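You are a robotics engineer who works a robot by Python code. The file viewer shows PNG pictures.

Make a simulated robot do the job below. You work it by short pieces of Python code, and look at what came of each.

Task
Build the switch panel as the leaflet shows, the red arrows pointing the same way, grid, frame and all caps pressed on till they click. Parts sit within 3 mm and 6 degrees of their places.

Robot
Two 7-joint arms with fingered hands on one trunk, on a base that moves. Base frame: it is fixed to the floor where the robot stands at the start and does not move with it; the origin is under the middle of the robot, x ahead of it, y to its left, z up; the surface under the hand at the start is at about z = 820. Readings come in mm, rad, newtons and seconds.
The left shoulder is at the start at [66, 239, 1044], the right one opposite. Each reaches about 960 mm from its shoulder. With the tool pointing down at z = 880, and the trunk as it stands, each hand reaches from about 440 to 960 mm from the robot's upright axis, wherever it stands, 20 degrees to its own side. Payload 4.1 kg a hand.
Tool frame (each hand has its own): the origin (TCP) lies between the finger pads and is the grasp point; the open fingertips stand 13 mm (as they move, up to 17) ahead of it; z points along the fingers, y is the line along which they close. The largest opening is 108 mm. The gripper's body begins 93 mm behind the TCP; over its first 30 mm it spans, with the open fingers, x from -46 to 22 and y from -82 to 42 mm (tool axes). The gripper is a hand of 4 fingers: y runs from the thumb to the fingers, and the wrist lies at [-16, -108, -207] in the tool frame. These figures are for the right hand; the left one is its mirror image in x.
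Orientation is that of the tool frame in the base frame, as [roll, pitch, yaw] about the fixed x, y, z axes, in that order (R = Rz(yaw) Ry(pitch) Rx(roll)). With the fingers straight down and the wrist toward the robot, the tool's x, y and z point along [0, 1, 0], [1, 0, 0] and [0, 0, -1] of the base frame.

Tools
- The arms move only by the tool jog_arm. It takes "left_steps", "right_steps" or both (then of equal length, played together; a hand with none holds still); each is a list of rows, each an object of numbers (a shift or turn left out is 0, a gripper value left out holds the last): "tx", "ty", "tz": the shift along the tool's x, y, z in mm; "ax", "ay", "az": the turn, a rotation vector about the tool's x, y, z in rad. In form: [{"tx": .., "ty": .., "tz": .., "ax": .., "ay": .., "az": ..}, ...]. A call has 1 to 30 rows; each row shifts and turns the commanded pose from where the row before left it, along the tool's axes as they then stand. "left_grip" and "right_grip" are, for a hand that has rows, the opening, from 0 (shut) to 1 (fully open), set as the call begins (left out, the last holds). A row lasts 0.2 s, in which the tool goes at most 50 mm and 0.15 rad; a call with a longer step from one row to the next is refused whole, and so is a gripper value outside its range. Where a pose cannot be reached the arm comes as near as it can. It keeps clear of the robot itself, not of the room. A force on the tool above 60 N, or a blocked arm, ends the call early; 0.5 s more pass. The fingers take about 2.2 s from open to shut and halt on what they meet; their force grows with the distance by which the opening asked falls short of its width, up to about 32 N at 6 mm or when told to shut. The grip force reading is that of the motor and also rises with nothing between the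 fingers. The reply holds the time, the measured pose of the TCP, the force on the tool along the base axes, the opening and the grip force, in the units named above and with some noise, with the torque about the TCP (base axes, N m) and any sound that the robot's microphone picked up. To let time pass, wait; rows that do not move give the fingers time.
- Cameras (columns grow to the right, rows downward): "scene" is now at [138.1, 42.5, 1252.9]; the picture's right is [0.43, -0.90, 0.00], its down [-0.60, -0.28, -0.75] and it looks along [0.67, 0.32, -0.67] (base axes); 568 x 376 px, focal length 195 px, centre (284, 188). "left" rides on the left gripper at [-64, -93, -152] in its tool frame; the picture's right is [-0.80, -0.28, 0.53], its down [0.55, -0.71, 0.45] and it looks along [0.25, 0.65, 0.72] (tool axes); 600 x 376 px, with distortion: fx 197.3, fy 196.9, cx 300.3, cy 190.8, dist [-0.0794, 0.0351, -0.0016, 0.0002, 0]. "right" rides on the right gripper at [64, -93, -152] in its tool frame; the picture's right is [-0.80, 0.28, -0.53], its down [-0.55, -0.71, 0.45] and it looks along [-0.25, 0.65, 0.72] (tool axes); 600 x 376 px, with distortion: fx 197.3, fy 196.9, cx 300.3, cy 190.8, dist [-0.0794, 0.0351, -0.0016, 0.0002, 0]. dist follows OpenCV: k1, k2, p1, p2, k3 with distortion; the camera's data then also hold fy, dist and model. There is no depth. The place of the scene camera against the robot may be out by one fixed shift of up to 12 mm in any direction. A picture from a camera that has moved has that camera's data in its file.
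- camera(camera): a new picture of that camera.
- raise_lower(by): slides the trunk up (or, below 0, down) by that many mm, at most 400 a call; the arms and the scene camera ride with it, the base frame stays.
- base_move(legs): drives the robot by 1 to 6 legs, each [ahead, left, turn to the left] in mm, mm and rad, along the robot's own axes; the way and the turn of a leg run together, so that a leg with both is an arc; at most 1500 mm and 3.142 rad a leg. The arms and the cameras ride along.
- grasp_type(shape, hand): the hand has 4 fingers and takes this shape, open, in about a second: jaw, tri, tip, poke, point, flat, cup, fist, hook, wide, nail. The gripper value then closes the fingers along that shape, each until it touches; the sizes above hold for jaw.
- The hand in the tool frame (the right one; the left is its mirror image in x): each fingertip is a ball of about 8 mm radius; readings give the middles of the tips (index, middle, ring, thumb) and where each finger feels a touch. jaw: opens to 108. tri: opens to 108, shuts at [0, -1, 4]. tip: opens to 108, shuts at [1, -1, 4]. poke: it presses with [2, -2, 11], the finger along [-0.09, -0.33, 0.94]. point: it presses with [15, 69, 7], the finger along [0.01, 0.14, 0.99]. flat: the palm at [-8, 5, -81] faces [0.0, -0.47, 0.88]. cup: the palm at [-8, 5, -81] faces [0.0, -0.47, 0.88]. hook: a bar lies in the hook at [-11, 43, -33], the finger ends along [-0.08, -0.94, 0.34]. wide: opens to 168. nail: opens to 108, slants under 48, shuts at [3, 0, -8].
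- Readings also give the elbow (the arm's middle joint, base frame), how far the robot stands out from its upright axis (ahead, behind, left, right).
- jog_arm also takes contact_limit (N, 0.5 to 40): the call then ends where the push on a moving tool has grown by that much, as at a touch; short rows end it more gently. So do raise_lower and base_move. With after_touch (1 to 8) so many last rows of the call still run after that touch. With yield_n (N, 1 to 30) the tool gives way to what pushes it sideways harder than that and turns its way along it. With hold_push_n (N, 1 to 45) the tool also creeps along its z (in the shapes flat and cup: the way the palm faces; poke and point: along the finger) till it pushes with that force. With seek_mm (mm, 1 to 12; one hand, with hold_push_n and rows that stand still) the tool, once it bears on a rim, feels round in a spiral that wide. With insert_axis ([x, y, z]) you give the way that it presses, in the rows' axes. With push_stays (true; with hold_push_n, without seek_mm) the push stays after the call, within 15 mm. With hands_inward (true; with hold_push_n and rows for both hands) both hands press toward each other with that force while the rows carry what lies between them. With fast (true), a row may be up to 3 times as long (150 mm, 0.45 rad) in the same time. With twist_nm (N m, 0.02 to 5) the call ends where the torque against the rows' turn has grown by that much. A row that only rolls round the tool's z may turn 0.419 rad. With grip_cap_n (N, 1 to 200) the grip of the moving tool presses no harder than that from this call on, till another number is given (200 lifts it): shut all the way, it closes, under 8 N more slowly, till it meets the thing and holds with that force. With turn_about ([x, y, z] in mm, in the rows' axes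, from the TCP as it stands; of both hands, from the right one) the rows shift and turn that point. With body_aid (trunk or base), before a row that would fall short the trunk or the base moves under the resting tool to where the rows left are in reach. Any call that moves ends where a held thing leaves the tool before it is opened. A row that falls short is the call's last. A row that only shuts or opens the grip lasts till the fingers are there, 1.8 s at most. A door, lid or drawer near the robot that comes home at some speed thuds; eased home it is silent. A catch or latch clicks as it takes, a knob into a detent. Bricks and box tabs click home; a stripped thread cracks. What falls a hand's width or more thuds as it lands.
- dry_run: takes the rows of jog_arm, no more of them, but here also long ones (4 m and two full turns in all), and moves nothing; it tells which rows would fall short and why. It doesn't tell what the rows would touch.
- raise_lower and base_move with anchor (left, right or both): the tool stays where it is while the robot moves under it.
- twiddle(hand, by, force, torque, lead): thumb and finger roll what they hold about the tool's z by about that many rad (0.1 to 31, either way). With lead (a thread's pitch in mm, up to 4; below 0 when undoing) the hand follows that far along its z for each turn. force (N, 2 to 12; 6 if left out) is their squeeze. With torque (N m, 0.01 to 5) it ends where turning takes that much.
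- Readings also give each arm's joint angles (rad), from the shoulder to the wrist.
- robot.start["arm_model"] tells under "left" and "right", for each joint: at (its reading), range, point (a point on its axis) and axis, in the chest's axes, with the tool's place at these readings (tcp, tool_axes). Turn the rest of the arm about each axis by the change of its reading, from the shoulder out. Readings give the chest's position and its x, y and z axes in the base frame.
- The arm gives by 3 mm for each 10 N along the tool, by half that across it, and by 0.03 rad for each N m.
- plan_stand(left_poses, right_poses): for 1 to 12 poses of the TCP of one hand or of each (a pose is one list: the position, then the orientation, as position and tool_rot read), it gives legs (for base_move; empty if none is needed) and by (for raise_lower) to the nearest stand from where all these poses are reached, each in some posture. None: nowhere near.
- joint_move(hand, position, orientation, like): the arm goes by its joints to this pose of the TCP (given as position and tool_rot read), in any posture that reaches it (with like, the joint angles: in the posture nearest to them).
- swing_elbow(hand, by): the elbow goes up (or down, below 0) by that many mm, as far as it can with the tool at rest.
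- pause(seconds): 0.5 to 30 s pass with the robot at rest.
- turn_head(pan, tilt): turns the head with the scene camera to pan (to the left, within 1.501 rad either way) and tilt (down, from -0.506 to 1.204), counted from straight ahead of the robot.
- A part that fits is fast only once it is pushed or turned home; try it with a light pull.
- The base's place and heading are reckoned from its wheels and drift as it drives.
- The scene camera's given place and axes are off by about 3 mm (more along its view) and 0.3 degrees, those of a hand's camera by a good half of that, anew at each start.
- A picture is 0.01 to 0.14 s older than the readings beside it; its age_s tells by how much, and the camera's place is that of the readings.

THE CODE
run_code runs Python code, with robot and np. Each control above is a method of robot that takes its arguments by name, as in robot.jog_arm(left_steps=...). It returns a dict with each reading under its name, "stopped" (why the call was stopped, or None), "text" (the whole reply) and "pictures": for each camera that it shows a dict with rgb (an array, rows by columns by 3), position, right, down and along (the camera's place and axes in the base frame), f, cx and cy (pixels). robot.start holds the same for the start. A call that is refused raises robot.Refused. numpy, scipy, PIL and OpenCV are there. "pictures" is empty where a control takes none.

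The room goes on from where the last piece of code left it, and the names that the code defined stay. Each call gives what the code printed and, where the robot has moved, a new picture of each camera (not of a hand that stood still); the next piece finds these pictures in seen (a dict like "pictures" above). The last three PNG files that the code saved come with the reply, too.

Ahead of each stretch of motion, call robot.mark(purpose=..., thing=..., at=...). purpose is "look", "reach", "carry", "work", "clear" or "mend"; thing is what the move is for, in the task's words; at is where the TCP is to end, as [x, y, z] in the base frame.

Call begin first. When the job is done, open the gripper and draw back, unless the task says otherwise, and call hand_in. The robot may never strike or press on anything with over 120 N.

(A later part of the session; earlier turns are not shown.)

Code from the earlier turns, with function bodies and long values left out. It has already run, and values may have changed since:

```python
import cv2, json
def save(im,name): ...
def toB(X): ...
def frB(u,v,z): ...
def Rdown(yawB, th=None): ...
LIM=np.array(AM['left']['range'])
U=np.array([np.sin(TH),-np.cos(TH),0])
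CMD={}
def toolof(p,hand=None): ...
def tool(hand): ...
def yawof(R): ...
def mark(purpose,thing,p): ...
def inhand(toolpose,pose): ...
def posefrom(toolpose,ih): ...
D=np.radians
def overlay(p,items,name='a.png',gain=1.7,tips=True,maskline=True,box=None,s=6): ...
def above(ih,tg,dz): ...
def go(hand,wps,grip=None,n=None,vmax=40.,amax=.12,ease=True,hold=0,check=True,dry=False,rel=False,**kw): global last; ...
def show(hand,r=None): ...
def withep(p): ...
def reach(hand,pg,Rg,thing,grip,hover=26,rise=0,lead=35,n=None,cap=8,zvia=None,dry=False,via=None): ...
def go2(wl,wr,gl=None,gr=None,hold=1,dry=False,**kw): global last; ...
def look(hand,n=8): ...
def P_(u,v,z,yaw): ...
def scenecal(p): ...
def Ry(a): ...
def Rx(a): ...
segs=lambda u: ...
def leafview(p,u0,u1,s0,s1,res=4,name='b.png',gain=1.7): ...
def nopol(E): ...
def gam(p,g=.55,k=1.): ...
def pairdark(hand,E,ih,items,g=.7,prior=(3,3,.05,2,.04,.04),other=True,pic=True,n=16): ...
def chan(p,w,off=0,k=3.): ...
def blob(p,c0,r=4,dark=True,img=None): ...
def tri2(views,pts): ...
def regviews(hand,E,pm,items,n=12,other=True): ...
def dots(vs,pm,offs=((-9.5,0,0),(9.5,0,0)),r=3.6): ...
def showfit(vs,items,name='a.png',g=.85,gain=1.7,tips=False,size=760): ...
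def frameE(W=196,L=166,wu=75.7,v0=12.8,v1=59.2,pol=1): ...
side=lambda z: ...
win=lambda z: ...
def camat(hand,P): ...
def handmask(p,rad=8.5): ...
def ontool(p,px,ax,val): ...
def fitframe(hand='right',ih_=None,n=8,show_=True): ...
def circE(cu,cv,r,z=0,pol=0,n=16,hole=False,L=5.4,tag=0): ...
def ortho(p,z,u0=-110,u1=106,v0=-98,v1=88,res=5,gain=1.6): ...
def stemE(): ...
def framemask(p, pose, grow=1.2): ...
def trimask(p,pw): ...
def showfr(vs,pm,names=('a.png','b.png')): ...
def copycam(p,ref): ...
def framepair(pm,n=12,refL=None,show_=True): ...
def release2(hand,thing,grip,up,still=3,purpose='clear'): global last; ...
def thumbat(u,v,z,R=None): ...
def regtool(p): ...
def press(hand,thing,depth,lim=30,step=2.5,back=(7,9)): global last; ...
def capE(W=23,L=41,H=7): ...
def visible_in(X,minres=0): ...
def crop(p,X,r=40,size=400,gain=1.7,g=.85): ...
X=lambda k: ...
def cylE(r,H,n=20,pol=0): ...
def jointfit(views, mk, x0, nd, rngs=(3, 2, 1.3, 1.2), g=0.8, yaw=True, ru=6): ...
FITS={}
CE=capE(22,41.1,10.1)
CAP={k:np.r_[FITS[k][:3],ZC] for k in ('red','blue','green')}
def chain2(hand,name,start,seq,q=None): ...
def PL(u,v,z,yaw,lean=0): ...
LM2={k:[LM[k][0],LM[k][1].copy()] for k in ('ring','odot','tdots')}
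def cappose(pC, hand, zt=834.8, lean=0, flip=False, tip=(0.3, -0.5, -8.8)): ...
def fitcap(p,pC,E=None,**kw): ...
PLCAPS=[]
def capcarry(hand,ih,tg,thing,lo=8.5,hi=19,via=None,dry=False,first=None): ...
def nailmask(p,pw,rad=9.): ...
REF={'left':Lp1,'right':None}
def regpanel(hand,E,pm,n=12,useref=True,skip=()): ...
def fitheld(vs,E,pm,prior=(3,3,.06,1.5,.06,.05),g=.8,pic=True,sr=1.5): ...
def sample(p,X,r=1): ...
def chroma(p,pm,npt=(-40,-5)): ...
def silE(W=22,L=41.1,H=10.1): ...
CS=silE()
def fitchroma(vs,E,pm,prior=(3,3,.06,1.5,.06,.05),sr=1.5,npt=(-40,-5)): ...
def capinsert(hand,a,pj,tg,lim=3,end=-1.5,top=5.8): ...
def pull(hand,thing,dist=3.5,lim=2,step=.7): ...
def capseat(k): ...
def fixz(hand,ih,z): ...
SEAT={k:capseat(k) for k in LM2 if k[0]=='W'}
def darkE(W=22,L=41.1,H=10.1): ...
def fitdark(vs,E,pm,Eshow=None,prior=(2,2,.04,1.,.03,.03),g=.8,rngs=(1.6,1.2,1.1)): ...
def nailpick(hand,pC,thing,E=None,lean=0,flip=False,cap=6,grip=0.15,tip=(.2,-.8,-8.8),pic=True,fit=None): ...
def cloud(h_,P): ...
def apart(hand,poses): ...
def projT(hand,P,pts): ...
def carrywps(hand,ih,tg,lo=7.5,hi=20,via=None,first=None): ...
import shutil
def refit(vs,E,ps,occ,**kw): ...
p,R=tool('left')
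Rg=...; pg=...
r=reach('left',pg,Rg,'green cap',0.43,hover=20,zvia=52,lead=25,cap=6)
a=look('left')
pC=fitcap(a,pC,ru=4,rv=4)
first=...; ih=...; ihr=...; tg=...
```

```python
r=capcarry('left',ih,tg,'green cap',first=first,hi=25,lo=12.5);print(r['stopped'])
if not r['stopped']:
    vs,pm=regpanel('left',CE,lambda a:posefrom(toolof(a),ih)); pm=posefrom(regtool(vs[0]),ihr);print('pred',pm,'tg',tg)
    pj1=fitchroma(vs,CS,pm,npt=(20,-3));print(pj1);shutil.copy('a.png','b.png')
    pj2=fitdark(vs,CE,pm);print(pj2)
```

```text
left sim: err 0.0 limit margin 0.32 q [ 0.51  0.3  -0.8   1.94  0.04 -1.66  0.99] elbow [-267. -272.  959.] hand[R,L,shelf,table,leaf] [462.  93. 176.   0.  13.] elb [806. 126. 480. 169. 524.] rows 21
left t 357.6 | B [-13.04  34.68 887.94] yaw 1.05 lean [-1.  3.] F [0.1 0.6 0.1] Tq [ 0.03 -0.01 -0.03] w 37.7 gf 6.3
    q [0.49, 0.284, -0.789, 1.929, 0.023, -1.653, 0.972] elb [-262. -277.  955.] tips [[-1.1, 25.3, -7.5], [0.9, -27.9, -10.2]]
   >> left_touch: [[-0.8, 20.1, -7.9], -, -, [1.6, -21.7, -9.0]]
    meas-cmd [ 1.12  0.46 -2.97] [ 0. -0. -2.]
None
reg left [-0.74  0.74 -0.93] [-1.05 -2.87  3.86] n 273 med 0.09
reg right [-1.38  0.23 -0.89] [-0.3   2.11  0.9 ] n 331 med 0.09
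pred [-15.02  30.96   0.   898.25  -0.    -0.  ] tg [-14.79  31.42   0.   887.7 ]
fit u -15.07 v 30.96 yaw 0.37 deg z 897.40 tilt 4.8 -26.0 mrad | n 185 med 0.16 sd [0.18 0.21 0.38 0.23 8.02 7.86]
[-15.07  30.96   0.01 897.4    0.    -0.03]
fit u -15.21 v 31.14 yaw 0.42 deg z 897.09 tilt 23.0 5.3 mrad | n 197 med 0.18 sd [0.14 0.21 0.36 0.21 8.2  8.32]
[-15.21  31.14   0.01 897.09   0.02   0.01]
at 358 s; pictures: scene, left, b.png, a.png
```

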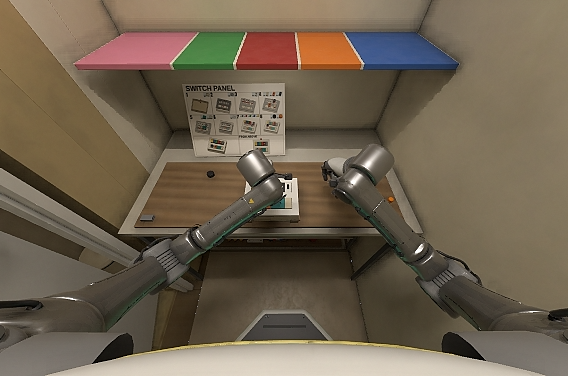

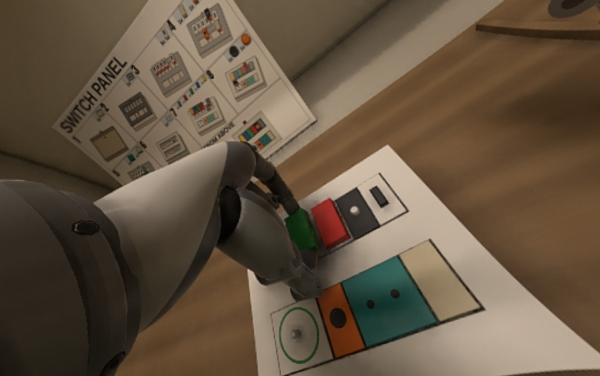

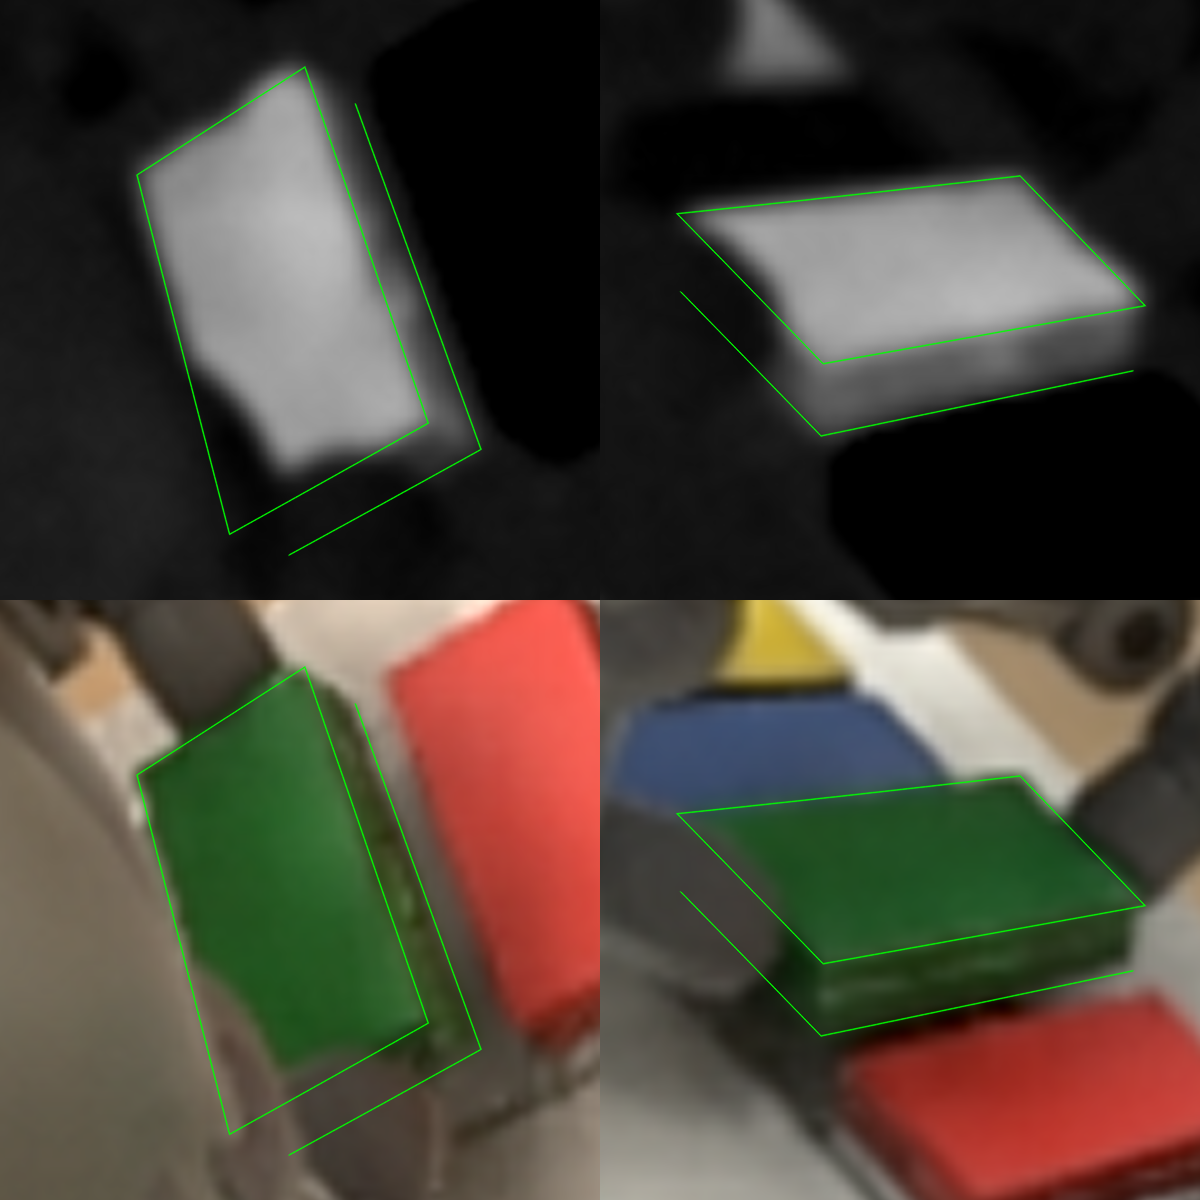

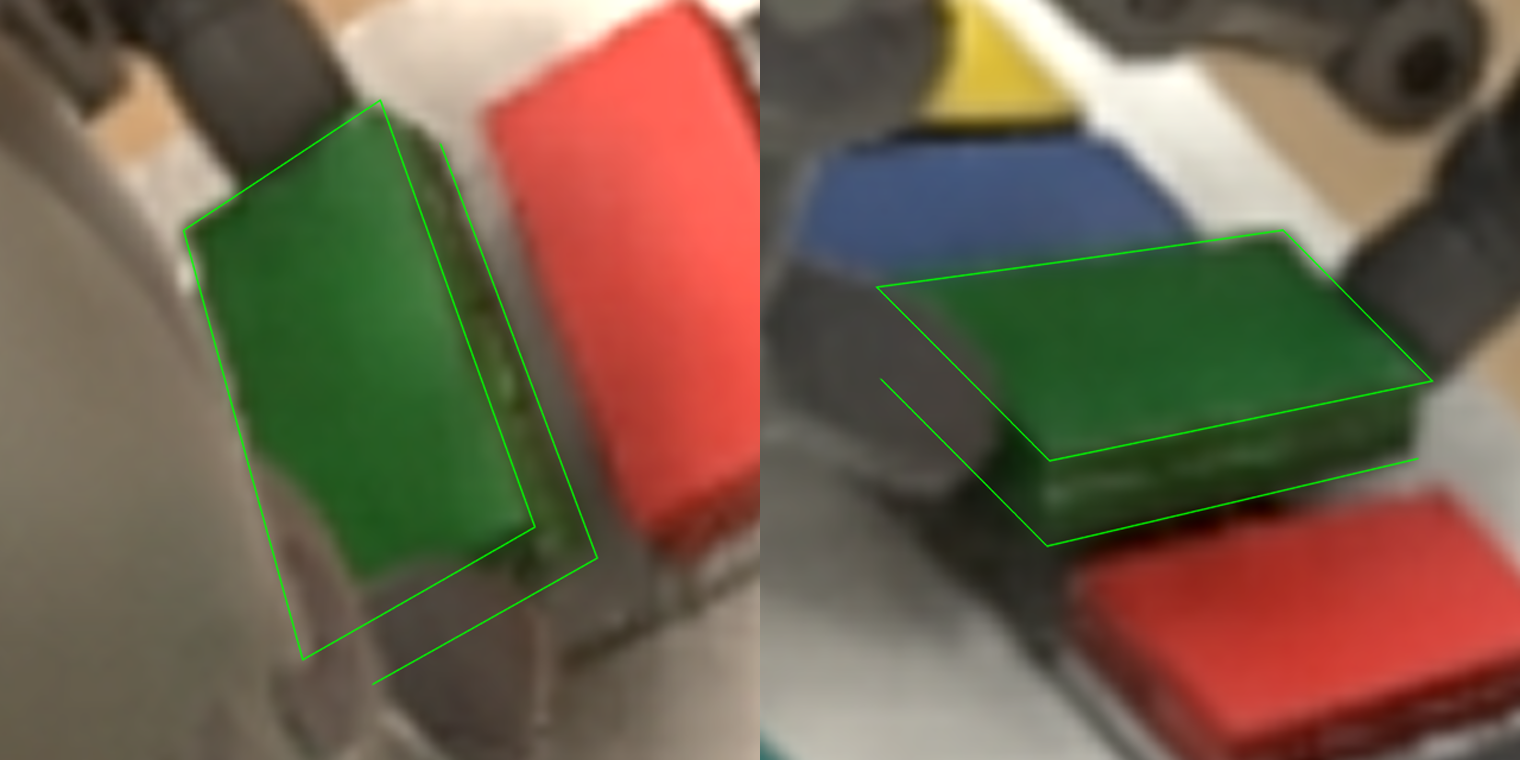

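```python
pj_=np.array([-15.1,31.0,.005,897.4,0,0])
mark('work','green cap',above(ih,tg,0)[0])
def capinsert(hand,a,pj,tg,lim=3,end=-1.5,top=5.8,v1=1.8):
    ih=inhand(toolof(a),pj);dz1=min(pj[3]-tg[3],top+.8)
    w1=above(ih,tg,dz1);w2=above(ih,tg,end)
    go(hand,[(w1[0],w1[1],v1),(w2[0],w2[1],1.4)],ease=False,rel=True,check=False,contact_limit=lim);return ih
ih=capinsert('left',vs[0],pj_,tg,lim=5,end=-4.5,top=5.2)
```

```text
left t 360.4 | B [-14.61  34.02 877.89] yaw 1.08 lean [-2.  4.] F [0.1 0.4 2.2] Tq [-0.01  0.03 -0.02] w 37.8 gf 6.3
    q [0.478, 0.284, -0.794, 1.909, 0.01, -1.625, 0.974] elb [-263. -284.  952.] tips [[-1.1, 25.3, -7.5], [0.9, -27.9, -10.2]]
   >> left_touch: [[-0.7, 19.5, -8.3], -, -, [0.1, -21.7, -9.3]]
   >> heard: snap
   >> stopped in row 10 (left hand): the force on the tool changed by as much as was asked; the commanded pose now lies on the row's line, as far along as the tool got
at 360 s; pictures: scene, left
```

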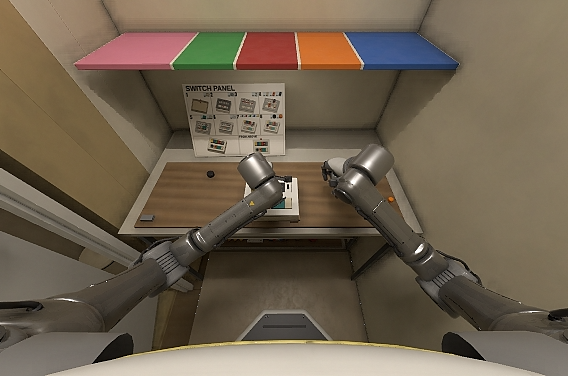

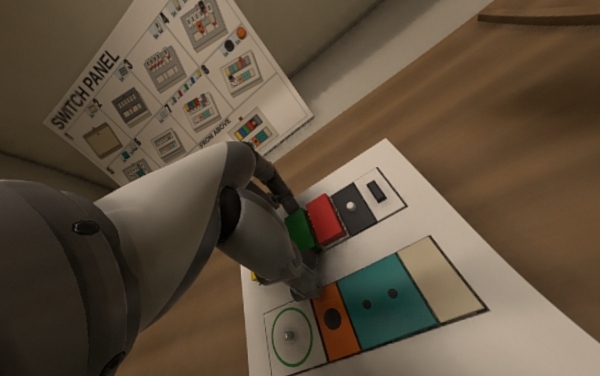

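```python
r=pull('left','green cap',dist=3.5,lim=4.2)
print(r['stopped'])
```

```text
left t 361.9 | B [-13.27  34.36 880.41] yaw 1.04 lean [-1.  2.] F [ 0.   0.1 -2.4] Tq [ 0.01 -0.    0.01] w 37.2 gf 5.8
    q [0.482, 0.283, -0.794, 1.911, 0.012, -1.63, 0.972] elb [-263. -282.  949.] tips [[-1.1, 25.3, -7.5], [1.1, -28.8, -8.7]]
   >> left_touch: [[-1.3, 20.5, -8.2], -, -, [1.0, -22.0, -9.1]]
    meas-cmd [ 1.34  0.34 -0.98] [ 1.  0. -4.]
None
at 362 s; pictures: scene
```

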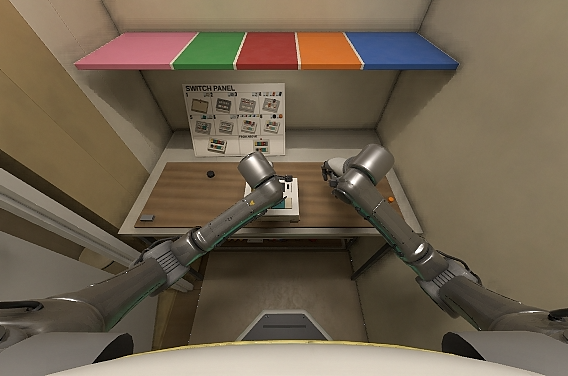

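```python
r=release2('left','green cap',0.43,22,still=2)
print(r['stopped'])
LM2.pop('W4',None)
if not r['stopped']:
    vs,pm=regpanel('left',CE,np.r_[tg,0,0])
    pjg=refit(vs,CE,np.r_[tg,0,0],PLCAPS)
    pC=np.array(CAP['grey'],float)
    print(LIM.round(2).tolist())
    for lean in (-20,-10,0,10,20):
        pg,Rg=cappose(pC,'left',tip=(.2,-.6,-8.8),lean=lean)
        print('lean',lean,toB(pg+Rg@[16,-108,-207]).round())
        poses=reach('left',pg,Rg,'grey cap',0.43,hover=20,zvia=52,lead=25,cap=6,dry=True)
```

```text
left t 363.9 | B [-13.89  32.75 904.01] yaw 1.05 lean [0. 3.] F [-0.5 -0.3 -1.1] Tq [-0.   -0.01 -0.02] w 46.6 gf 0.1
    q [0.503, 0.278, -0.771, 1.955, 0.03, -1.693, 0.958] elb [-258. -272.  960.] tips [[0.7, 29.6, -7.4], [1.8, -32.6, -9.8]]
None
reg left [-0.64  0.58  0.01] [1.07 0.07 1.53] n 296 med 0.11
reg right [-1.25  0.28 -0.96] [-0.44  1.99  0.68] n 356 med 0.08
fit u -15.81 v 31.64 yaw 0.42 deg z 887.08 tilt -13.7 -2.3 mrad | n 207 med 0.12 sd [0.15 0.16 0.35 0.22 8.05 5.89]
[[-1.15, 2.97], [-0.4, 2.57], [-2.57, 2.57], [0.03, 2.51], [-2.86, 2.86], [-2.01, 2.01], [-3.0, 3.0]]
lean -20 [-336. -161. 1024.]
left sim: err 0.0 limit margin 0.20 q [-0.05  0.38 -0.04  2.03 -0.29 -1.69  1.7 ] elbow [-334. -473.  917.] hand[R,L,shelf,table,leaf] [467.  18. 205.   0. 162.] elb [799. 285. 515. 173. 528.] rows 20
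lean -10 [-335. -128. 1036.]
left sim: err 0.0 limit margin 0.03 q [ 0.04  0.41 -0.06  1.97 -0.25 -1.87  1.61] elbow [-343. -439.  923.] hand[R,L,shelf,table,leaf] [466.  19. 205.   0. 162.] elb [799. 284. 514. 172. 528.] rows 20
lean 0 [-335.  -94. 1042.]
left sim: err 16.0 limit margin 0.00 q [ 0.16  0.26  0.08  1.85 -0.42 -1.94  1.32] elbow [-289. -393.  913.] hand[R,L,shelf,table,leaf] [466.  19. 205.   0. 162.] elb [799. 282. 514. 172. 528.] rows 20
lean 10 [-335.  -59. 1042.]
left sim: err 28.3 limit margin 0.00 q [ 0.28  0.11  0.25  1.71 -0.66 -1.93  1.05] elbow [-235. -345.  917.] hand[R,L,shelf,table,leaf] [466.  19. 205.   0. 161.] elb [764. 278. 513. 172. 527.] rows 20
lean 20 [-334.  -25. 1035.]
left sim: err 40.3 limit margin 0.00 q [ 0.38  0.06  0.35  1.56 -0.83 -1.94  0.9 ] elbow [-212. -311.  929.] hand[R,L,shelf,table,leaf] [465.  19. 205.   0. 161.] elb [729. 279. 513. 171. 527.] rows 20
at 364 s; pictures: scene, left, a.png
```

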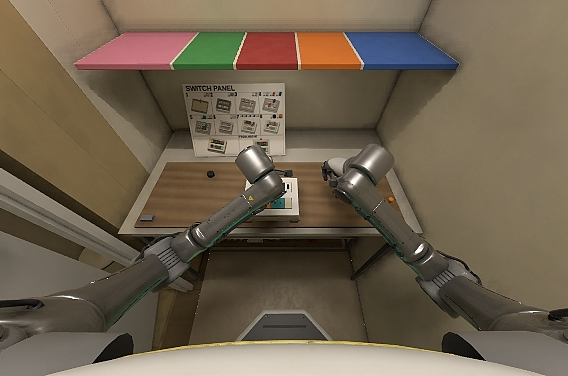

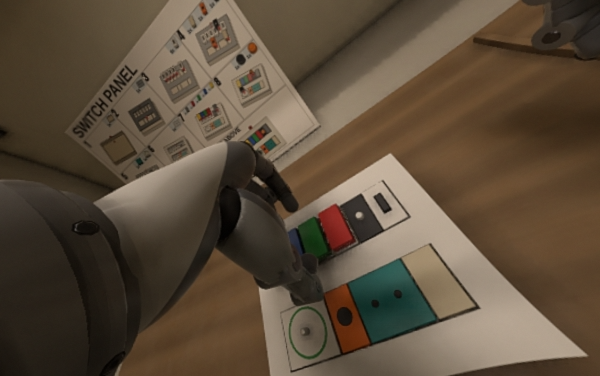

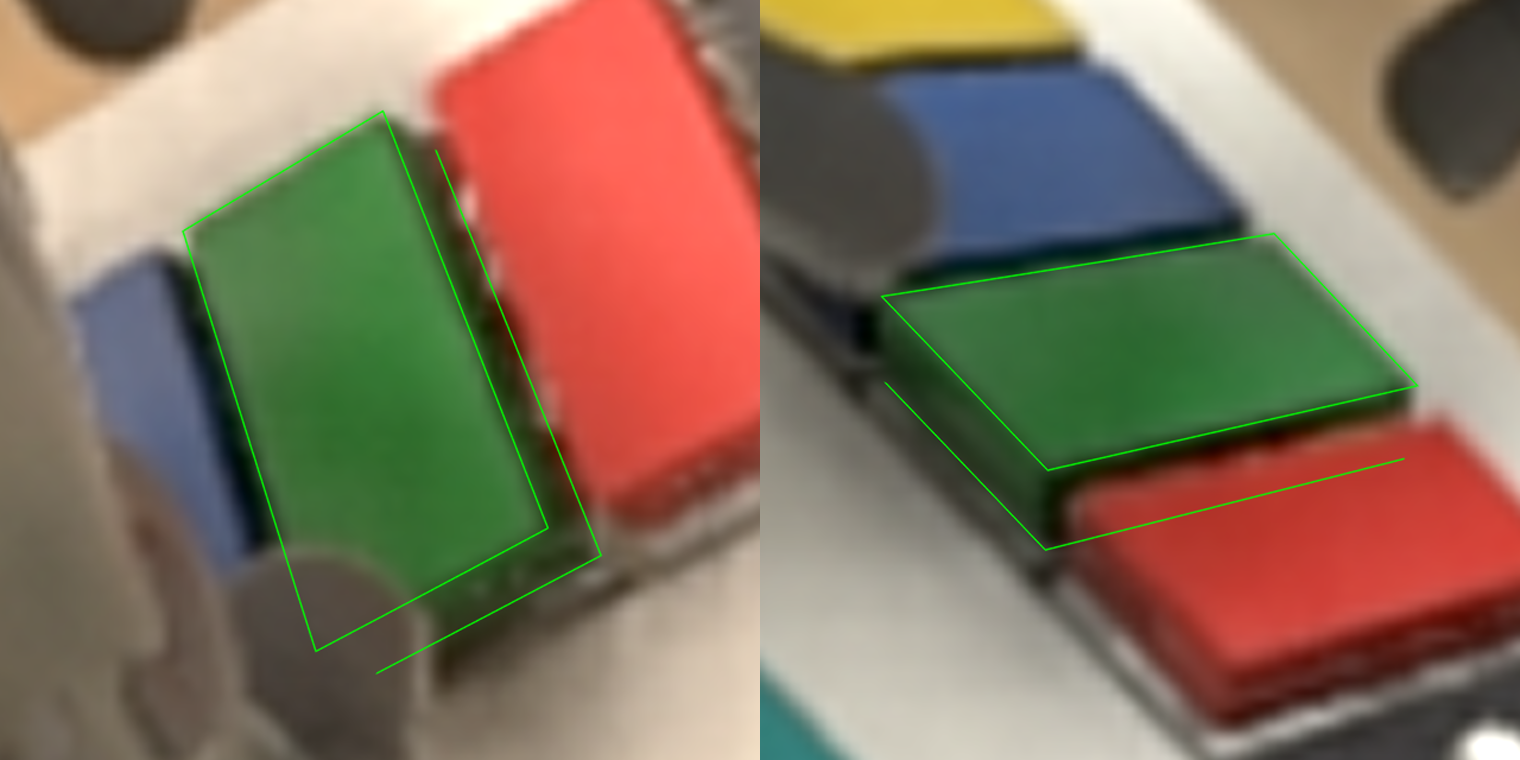

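```python
PLCAPS.append((CE,np.array([-15.2,31.4,0,887.5])))
print(FITS['ok'],FITS['bk'])
b=vs[1];c=projT('right',tool('right'),[frB(452.8,.6,842)])[0].astype(int);print(c)
for sw in (-45,-60):
  for yw in (-10,-25,-35):
    chain2('right','yaw %d'%yw,CMD['right'],[sw,[P_(330,-3,905,yw),P_(430,0,885,yw),P_(452.8,.6,855,yw)],[P_(452.8,.6,833,yw)],[P_(445,0,880,yw),P_(290,0,925,15)],[P_(35,33,895,0)]])
```

```text
[452.78   0.64  -0.     9.31   9.3 ] [-263.97  131.91   -0.     14.71   13.52]
[392 371]
== right yaw -10
   swing -45 [ 287. -356.  909.] [ 0.27  0.04 -0.26  2.16  0.06 -1.75  0.11]
   to [453.   1. 855.] elb end [ 426. -416.  920.] elb clear [114. 901. 602.] hand [ 23. 685. 205. 163.] err 0.0 lim 0.29 [ 0.1   0.37  0.03  1.99  0.21 -1.45  0.31]
   to [453.   1. 833.] elb end [ 422. -424.  916.] elb clear [118. 990. 665.] hand [ 23. 885. 281. 152.] err 0.0 lim 0.56 [ 0.08  0.36  0.02  1.95  0.2  -1.39  0.3 ]
   to [290.  -0. 925.] elb end [ 401. -362.  925.] elb clear [113. 957. 605.] hand [ 27. 764. 199. 162.] err 0.0 lim 0.32 [ 0.24  0.33 -0.2   2.2   0.33 -1.67  0.21]
   to [ 35.  33. 895.] elb end [ 315. -243.  970.] elb clear [152. 856. 480.] hand [203. 485. 200. 158.] err 0.0 lim 0.32 [ 0.61  0.2  -0.91  1.83  0.04 -1.68  1.08]
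== right yaw -25
   swing -45 [ 287. -356.  909.] [ 0.27  0.04 -0.26  2.16  0.06 -1.75  0.11]
   to [453.   1. 855.] elb end [ 412. -409.  916.] elb clear [128. 900. 600.] hand [  8. 679. 204. 163.] err 0.0 lim 0.25 [ 0.12  0.34 -0.03  1.97  0.02 -1.51  0.56]
   to [453.   1. 833.] elb end [ 408. -417.  913.] elb clear [132. 975. 661.] hand [  8. 865. 280. 152.] err 0.0 lim 0.56 [ 0.1   0.33 -0.04  1.93  0.   -1.45  0.57]
   to [290.  -0. 925.] elb end [ 414. -362.  930.] elb clear [125. 969. 603.] hand [ 11. 764. 199. 160.] err 0.0 lim 0.31 [ 0.24  0.37 -0.22  2.2   0.35 -1.66  0.25]
   to [ 35.  33. 895.] elb end [ 315. -243.  970.] elb clear [139. 856. 480.] hand [203. 485. 200. 158.] err 0.0 lim 0.32 [ 0.61  0.2  -0.91  1.83  0.04 -1.68  1.08]
== right yaw -35
   swing -45 [ 287. -356.  909.] [ 0.27  0.04 -0.26  2.16  0.06 -1.75  0.11]
   to [453.   1. 855.] elb end [ 411. -402.  917.] elb clear [129. 900. 598.] hand [  1. 677. 203. 166.] err 0.0 lim 0.19 [ 0.14  0.34 -0.08  1.95 -0.08 -1.57  0.75]
   to [453.   1. 833.] elb end [ 408. -411.  914.] elb clear [132. 973. 654.] hand [  1. 856. 280. 155.] err 0.0 lim 0.50 [ 0.11  0.33 -0.09  1.91 -0.1  -1.51  0.76]
   to [290.  -0. 925.] elb end [ 431. -362.  936.] elb clear [109. 972. 600.] hand [  3. 764. 199. 163.] err 0.0 lim 0.31 [ 0.24  0.42 -0.25  2.2   0.38 -1.63  0.3 ]
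   to [ 35.  33. 895.] elb end [ 315. -243.  970.] elb clear [123. 856. 480.] hand [203. 485. 200. 158.] err 0.0 lim 0.32 [ 0.61  0.2  -0.91  1.83  0.04 -1.68  1.08]
== right yaw -10
   swing -60 [ 287. -356.  909.] [ 0.27  0.04 -0.26  2.16  0.06 -1.75  0.11]
   to [453.   1. 855.] elb end [ 426. -416.  920.] elb clear [114. 901. 602.] hand [ 23. 685. 205. 163.] err 0.0 lim 0.29 [ 0.1   0.37  0.03  1.99  0.21 -1.45  0.31]
   to [453.   1. 833.] elb end [ 422. -424.  916.] elb clear [118. 990. 665.] hand [ 23. 885. 281. 152.] err 0.0 lim 0.56 [ 0.08  0.36  0.02  1.95  0.2  -1.39  0.3 ]
   to [290.  -0. 925.] elb end [ 401. -362.  925.] elb clear [113. 957. 605.] hand [ 27. 764. 199. 162.] err 0.0 lim 0.32 [ 0.24  0.33 -0.2   2.2   0.33 -1.67  0.21]
   to [ 35.  33. 895.] elb end [ 315. -243.  970.] elb clear [152. 856. 480.] hand [203. 485. 200. 158.] err 0.0 lim 0.32 [ 0.61  0.2  -0.91  1.83  0.04 -1.68  1.08]
== right yaw -25
   swing -60 [ 287. -356.  909.] [ 0.27  0.04 -0.26  2.16  0.06 -1.75  0.11]
   to [453.   1. 855.] elb end [ 412. -409.  916.] elb clear [128. 900. 600.] hand [  8. 679. 204. 163.] err 0.0 lim 0.25 [ 0.12  0.34 -0.03  1.97  0.02 -1.51  0.56]
   to [453.   1. 833.] elb end [ 408. -417.  913.] elb clear [132. 975. 661.] hand [  8. 865. 280. 152.] err 0.0 lim 0.56 [ 0.1   0.33 -0.04  1.93  0.   -1.45  0.57]
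   to [290.  -0. 925.] elb end [ 414. -362.  930.] elb clear [125. 969. 603.] hand [ 11. 764. 199. 160.] err 0.0 lim 0.31 [ 0.24  0.37 -0.22  2.2   0.35 -1.66  0.25]
   to [ 35.  33. 895.] elb end [ 315. -243.  970.] elb clear [139. 856. 480.] hand [203. 485. 200. 158.] err 0.0 lim 0.32 [ 0.61  0.2  -0.91  1.83  0.04 -1.68  1.08]
== right yaw -35
   swing -60 [ 287. -356.  909.] [ 0.27  0.04 -0.26  2.16  0.06 -1.75  0.11]
   to [453.   1. 855.] elb end [ 411. -402.  917.] elb clear [129. 900. 598.] hand [  1. 677. 203. 166.] err 0.0 lim 0.19 [ 0.14  0.34 -0.08  1.95 -0.08 -1.57  0.75]
   to [453.   1. 833.] elb end [ 408. -411.  914.] elb clear [132. 973. 654.] hand [  1. 856. 280. 155.] err 0.0 lim 0.50 [ 0.11  0.33 -0.09  1.91 -0.1  -1.51  0.76]
   to [290.  -0. 925.] elb end [ 431. -362.  936.] elb clear [109. 972. 600.] hand [  3. 764. 199. 163.] err 0.0 lim 0.31 [ 0.24  0.42 -0.25  2.2   0.38 -1.63  0.3 ]
   to [ 35.  33. 895.] elb end [ 315. -243.  970.] elb clear [123. 856. 480.] hand [203. 485. 200. 158.] err 0.0 lim 0.32 [ 0.61  0.2  -0.91  1.83  0.04 -1.68  1.08]
at 364 s; pictures: none, as the robot has not moved
```

```python
pG=np.array(CAP['grey'],float);LEAN=-16
pg,Rg=cappose(pG,'left',tip=(.2,-.6,-8.8),lean=LEAN)
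p0,R0_=CMD['left'];d=pg-p0;d[2]=0;d/=np.linalg.norm(d)
Rmid=Rdown(D(18))@Ry(D(-8))
wl=[(frB(-125,0,905),Rmid),(pg+[0,0,52]-30*d,Rg),(pg+[0,0,34],Rg,22),(pg+[0,0,22],Rg,8)]
pK=np.array([452.8,.6,D(-10),842.1])
pk,Rk=cappose(pK,'right',tip=(.2,-.6,-8.8))
wr=[P_(330,-3,908,0),(pk+[0,0,50]-25*U,Rk),(pk+[0,0,34],Rk,22),(pk+[0,0,22],Rk,8)]
chain2('right','',CMD['right'],[-38,wr])
poses=go('left',wl,dry=True)
print(np.round([np.r_[toB(p),np.degrees(yawof(R))] for p,R in poses]))
mark('reach','orange knob',pk)
last=robot.swing_elbow(hand='right',by=-38);show('right');print(last['stopped'])
chain2('right','',CMD['right'],[wr])
go2(wl,wr,dry=True)
```

```text
== right 
   swing -38 [ 330. -350.  913.] [ 0.28  0.16 -0.34  2.18  0.13 -1.73  0.24]
   to [453.   1. 857.] elb end [ 422. -414.  918.] elb clear [116. 901. 602.] hand [ 23. 688. 204. 164.] err 0.0 lim 0.29 [ 0.11  0.36  0.04  1.99  0.21 -1.46  0.29]
left sim: err 0.0 limit margin 0.13 q [-0.01  0.39 -0.04  2.01 -0.28 -1.77  1.65] elbow [-335. -458.  918.] hand[R,L,shelf,table,leaf] [470.  19. 205.   0. 163.] elb [801. 276. 516. 173. 529.] rows 19
[[ -22.   32.  903.    2.]
 [ -47.   24.  904.    6.]
 [ -84.   13.  904.   12.]
 [-121.    1.  905.   17.]
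 [-150.   -6.  903.   24.]
 [-177.  -12.  902.   31.]
 [-204.  -18.  900.   37.]
 [-231.  -24.  898.   44.]
 [-258.  -31.  897.   51.]
 [-285.  -37.  895.   58.]
 [-313.  -43.  893.   64.]
 [-340.  -50.  892.   71.]
 [-367.  -56.  890.   78.]
 [-394.  -62.  888.   85.]
 [-419.  -68.  884.   89.]
 [-437.  -72.  873.   89.]
 [-443.  -74.  864.   89.]
 [-443.  -74.  859.   89.]
 [-443.  -74.  857.   89.]]
right t 364.8 | B [200.99  -6.66 924.64] yaw 16.01 lean [ 1. -8.] F [ 0.4  0.1 -0.7] Tq [ 0.01 -0.01  0.02] w 47.9 gf 0.0
    q [0.283, 0.208, -0.372, 2.187, 0.169, -1.717, 0.298] elb [ 345. -349.  916.] tips [[1.0, 31.1, -8.1], [-2.5, -31.6, -9.1]]
None
== right 
   to [453.   1. 857.] elb end [ 428. -415.  921.] elb clear [109. 908. 600.] hand [ 23. 688. 204. 164.] err 0.0 lim 0.30 [ 0.1   0.38  0.03  1.99  0.22 -1.46  0.31]
left sim: err 0.0 limit margin 0.13 q [-0.01  0.39 -0.04  2.01 -0.28 -1.77  1.65] elbow [-336. -457.  917.] hand[R,L,shelf,table,leaf] [470.  19. 205.   0. 163.] elb [802. 275. 516. 173. 528.] rows 20
right sim: err 0.0 limit margin 0.29 q [ 0.1   0.38  0.03  1.99  0.22 -1.46  0.31] elbow [ 428. -415.  921.] hand[R,L,shelf,table,leaf] [ 23. 679. 203.   0. 164.] elb [109. 903. 597. 226. 572.] rows 20
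hands apart 76
at 365 s; pictures: scene
```

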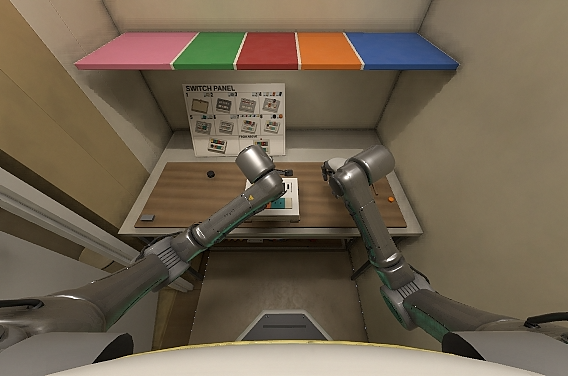

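```python
mark('reach','grey cap (left hand) and orange knob (right hand)',pg)
r=go2(wl,wr,gl=0.43,gr=0.28,grip_cap_n=6);print(r['stopped'])
REF['left']=None;REF['right']=None
aL=look('left');pG=fitcap(aL,pG,ru=4,rv=4);print(inhand(toolof(aL),pG)[0]);overlay(aL,[(CE,pG)],'b.png');
aR=look('right');KO=cylE(9.3,9.3);pK1=fitcap(aR,pK,KO,ru=4,rv=4);print(inhand(toolof(aR),pK1)[0]);overlay(aR,[(KO,pK1)]);
```

```text
left sim: err 0.0 limit margin 0.13 q [-0.01  0.39 -0.04  2.01 -0.28 -1.77  1.65] elbow [-336. -457.  917.] hand[R,L,shelf,table,leaf] [470.  19. 205.   0. 163.] elb [802. 275. 516. 173. 528.] rows 20
right sim: err 0.0 limit margin 0.29 q [ 0.1   0.38  0.03  1.99  0.22 -1.46  0.31] elbow [ 428. -415.  921.] hand[R,L,shelf,table,leaf] [ 23. 679. 203.   0. 164.] elb [109. 903. 597. 226. 572.] rows 20
hands apart 76
left t 368.9 | B [-442.44  -72.56  858.09] yaw 89.00 lean [ -2. 277.] F [-0.6 -0.1 -0.7] Tq [-0.03 -0.01  0.  ] w 46.6 gf 0.1
    q [-0.005, 0.382, -0.035, 2.009, -0.293, -1.763, 1.644] elb [-335. -458.  916.] tips [[0.7, 29.6, -7.4], [1.8, -32.6, -9.8]]
    meas-cmd [0.25 1.42 1.  ] [-5. -2.  7.]
right t 368.9 | B [454.09   1.08 857.6 ] yaw -9.96 lean [ 4. -6.] F [ 0.6  0.8 -0.4] Tq [-0.03  0.   -0.02] w 30.8 gf 0.0
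    q [0.103, 0.386, 0.026, 1.995, 0.225, -1.459, 0.307] elb [ 428. -416.  923.] tips [[0.6, 22.4, -8.4], [0.3, -23.2, -8.6]]
    meas-cmd [ 0.99 -0.08  0.8 ] [ 5. -5. -1.]
None
fit u -440.61 v -74.21 yaw 89.68 deg z 842.90 tilt 0.0 0.0 mrad | n 95 med 0.25 sd [0.18 0.09 0.44 0.   0.   0.  ]
[ 5.76 -1.97 14.13]
fit u 452.47 v -0.10 yaw -9.46 deg z 842.10 tilt 0.0 0.0 mrad | n 46 med 0.06 sd [0.13 0.12 3.39 0.   0.   0.  ]
[ 1.48 -1.37 15.5 ]
at 369 s; pictures: scene, right, left, b.png, a.png
```

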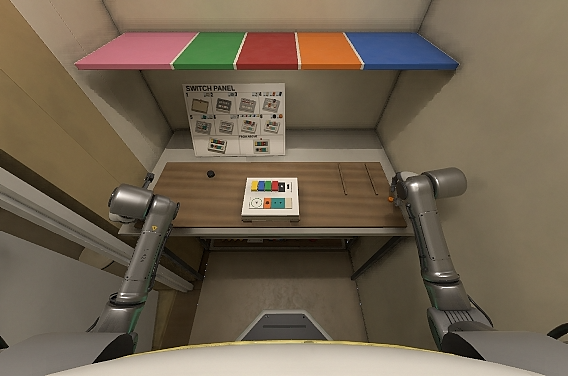

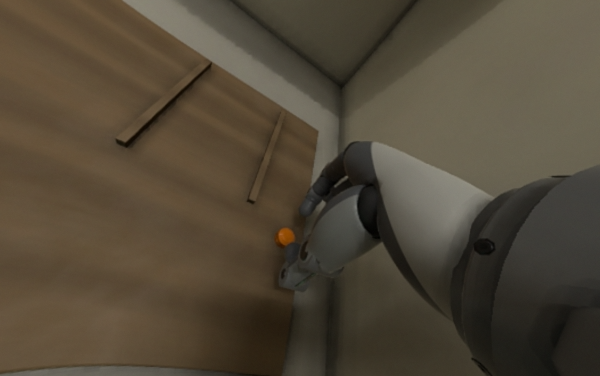

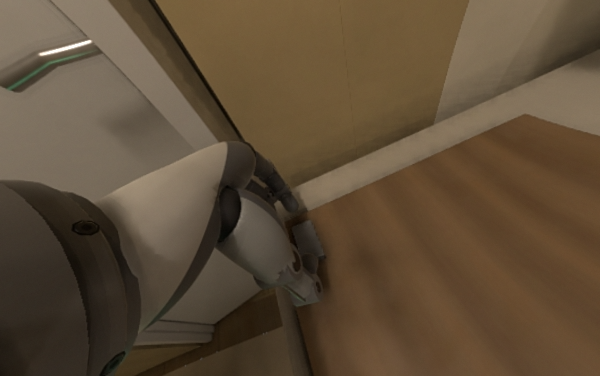

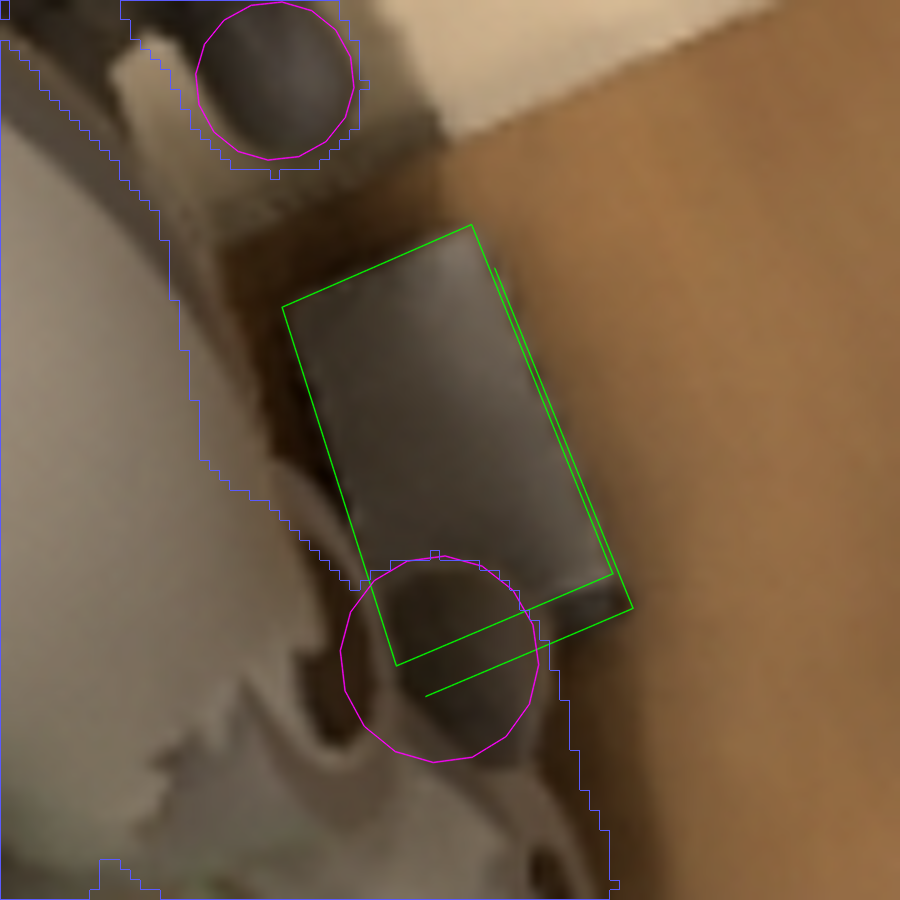

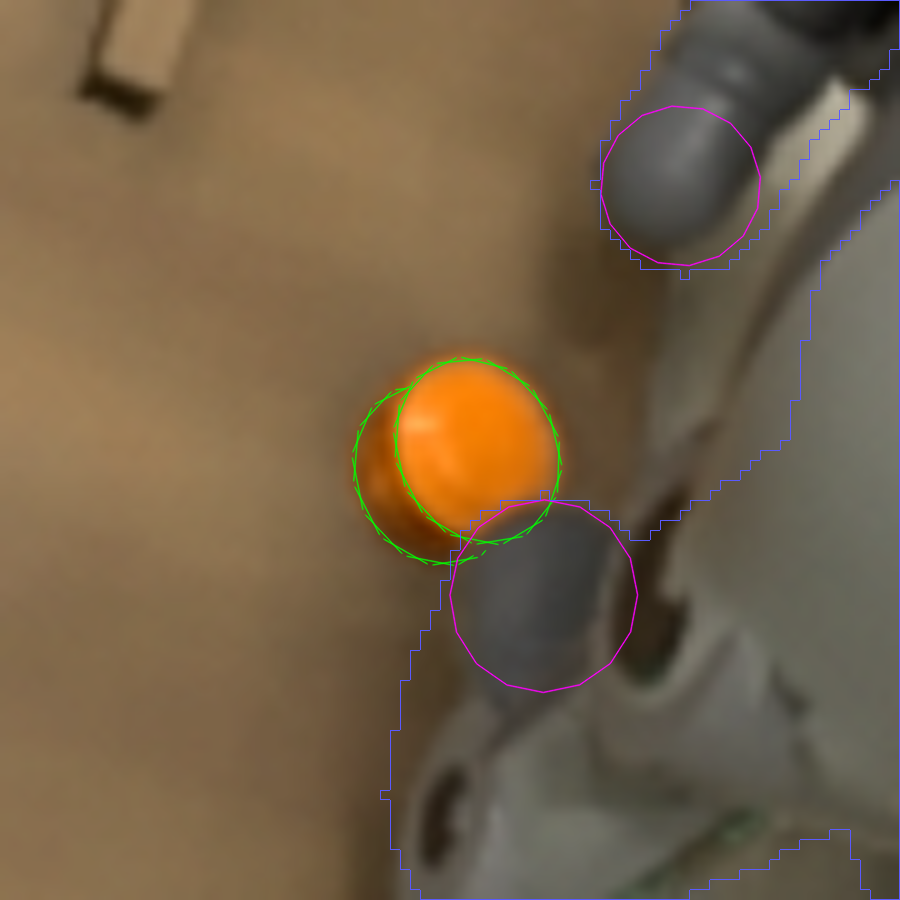

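```python
aL=look('left',16)
```

```text
at 369 s; pictures: none, as the robot has not moved
```

```python
def orthogrid(p,z,u0,u1,v0,v1,res=8,gain=2.5,step=10,rect=None):
    im=ortho(gam(p,.8),z,u0,u1,v0,v1,res,gain).copy()
    for u in range(int(np.ceil(u0/step))*step,u1,step):
        x=int((u-u0)*res);cv2.line(im,(x,0),(x,12),(0,255,255),1);cv2.putText(im,str(u),(x-18,26),0,.4,(0,255,255),1)
    for v in range(int(np.ceil(v0/step))*step,v1,step):
        y=int((v1-v)*res);cv2.line(im,(0,y),(12,y),(0,255,255),1);cv2.putText(im,str(v),(14,y+4),0,.4,(0,255,255),1)
    if rect is not None:
        c,s=np.cos(rect[2]),np.sin(rect[2]);P=np.array([[-11,-20.55],[11,-20.55],[11,20.55],[-11,20.55]])@np.array([[c,s],[-s,c]])+rect[:2]
        cv2.polylines(im,[np.round(np.c_[(P[:,0]-u0)*res,(v1-P[:,1])*res]).astype(np.int32)],True,(0,255,0),1)
    return im
ch=chan(aL,np.array([-1.2,0.,2.0]),0.0,150.) if False else None
i1=orthogrid(aL,832.8,-490,-400,-115,-25,gain=1.8);i2=orthogrid(aL,842.9,-490,-400,-115,-25,gain=1.8,rect=pG)
save(np.hstack([i1,i2]),'a.png')
```

```text
at 369 s; pictures: a.png
```

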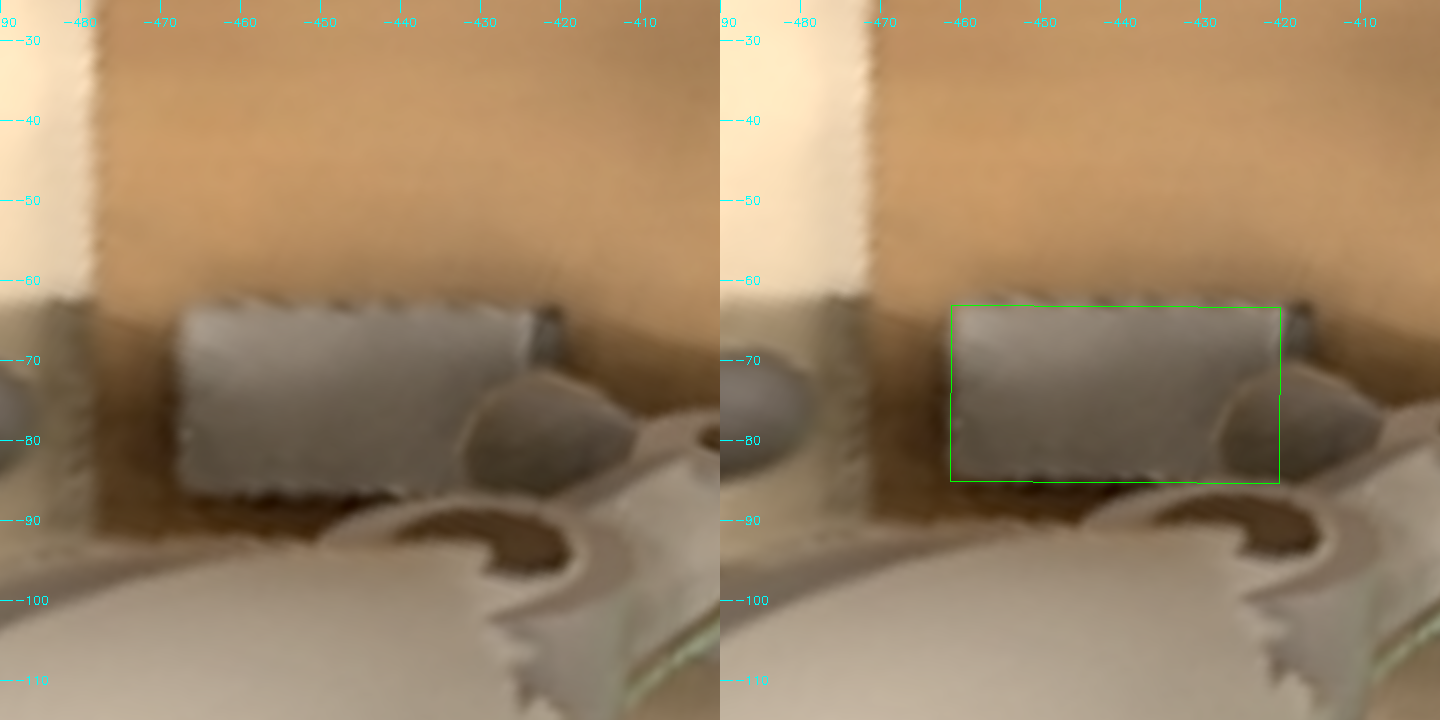

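```python
pG=np.array([-440.6,-74.1,D(89.7),842.9])
LcL,ihL=nailpick('left',pG,'grey cap',lean=LEAN,tip=(-.2,-1.,-8.8))
```

```text
left t 371.4 | B [-441.51  -71.38  834.67] yaw 90.03 lean [  3. 277.] F [-0.2 -0.3  0.2] Tq [-0.    0.02 -0.01] w 46.7 gf 0.1
    q [-0.019, 0.368, -0.051, 1.953, -0.302, -1.712, 1.688] elb [-330. -463.  913.] tips [[-0.3, 30.1, -8.2], [1.8, -32.6, -9.8]]
   >> left_touch: [[5.3, 28.4, -0.1], -, -, -]
   >> stopped in row 10 (left hand): the force on the tool changed by as much as was asked; the commanded pose now lies on the row's line, as far along as the tool got
fit u -440.44 v -73.93 yaw 90.06 deg z 842.90 tilt 0.0 0.0 mrad | n 98 med 0.31 sd [0.13 0.09 0.42 0.   0.   0.  ]
before closing [ 0.17 -1.09 -8.61]
left t 373.7 | B [-441.09  -70.96  833.65] yaw 90.01 lean [  5. 277.] F [-0.9  0.7  1.6] Tq [-0.03 -0.04  0.03] w 38.4 gf 6.1
    q [-0.019, 0.367, -0.049, 1.951, -0.304, -1.71, 1.688] elb [-330. -463.  913.] tips [[-1.5, 25.8, -8.0], [0.5, -27.9, -9.5]]
   >> left_mean force: [-0.02, 0.32, 3.59]
   >> left_touch: [[-1.0, 20.0, -8.5], -, -, [1.8, -22.5, -6.9]]
fit u -438.48 v -73.28 yaw 90.38 deg z 842.90 tilt 0.0 0.0 mrad | n 74 med 0.39 sd [0.25 0.1  0.44 0.   0.   0.  ]
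in hand [-0.33 -2.66 -9.52]
at 374 s; pictures: scene, left, a.png
```

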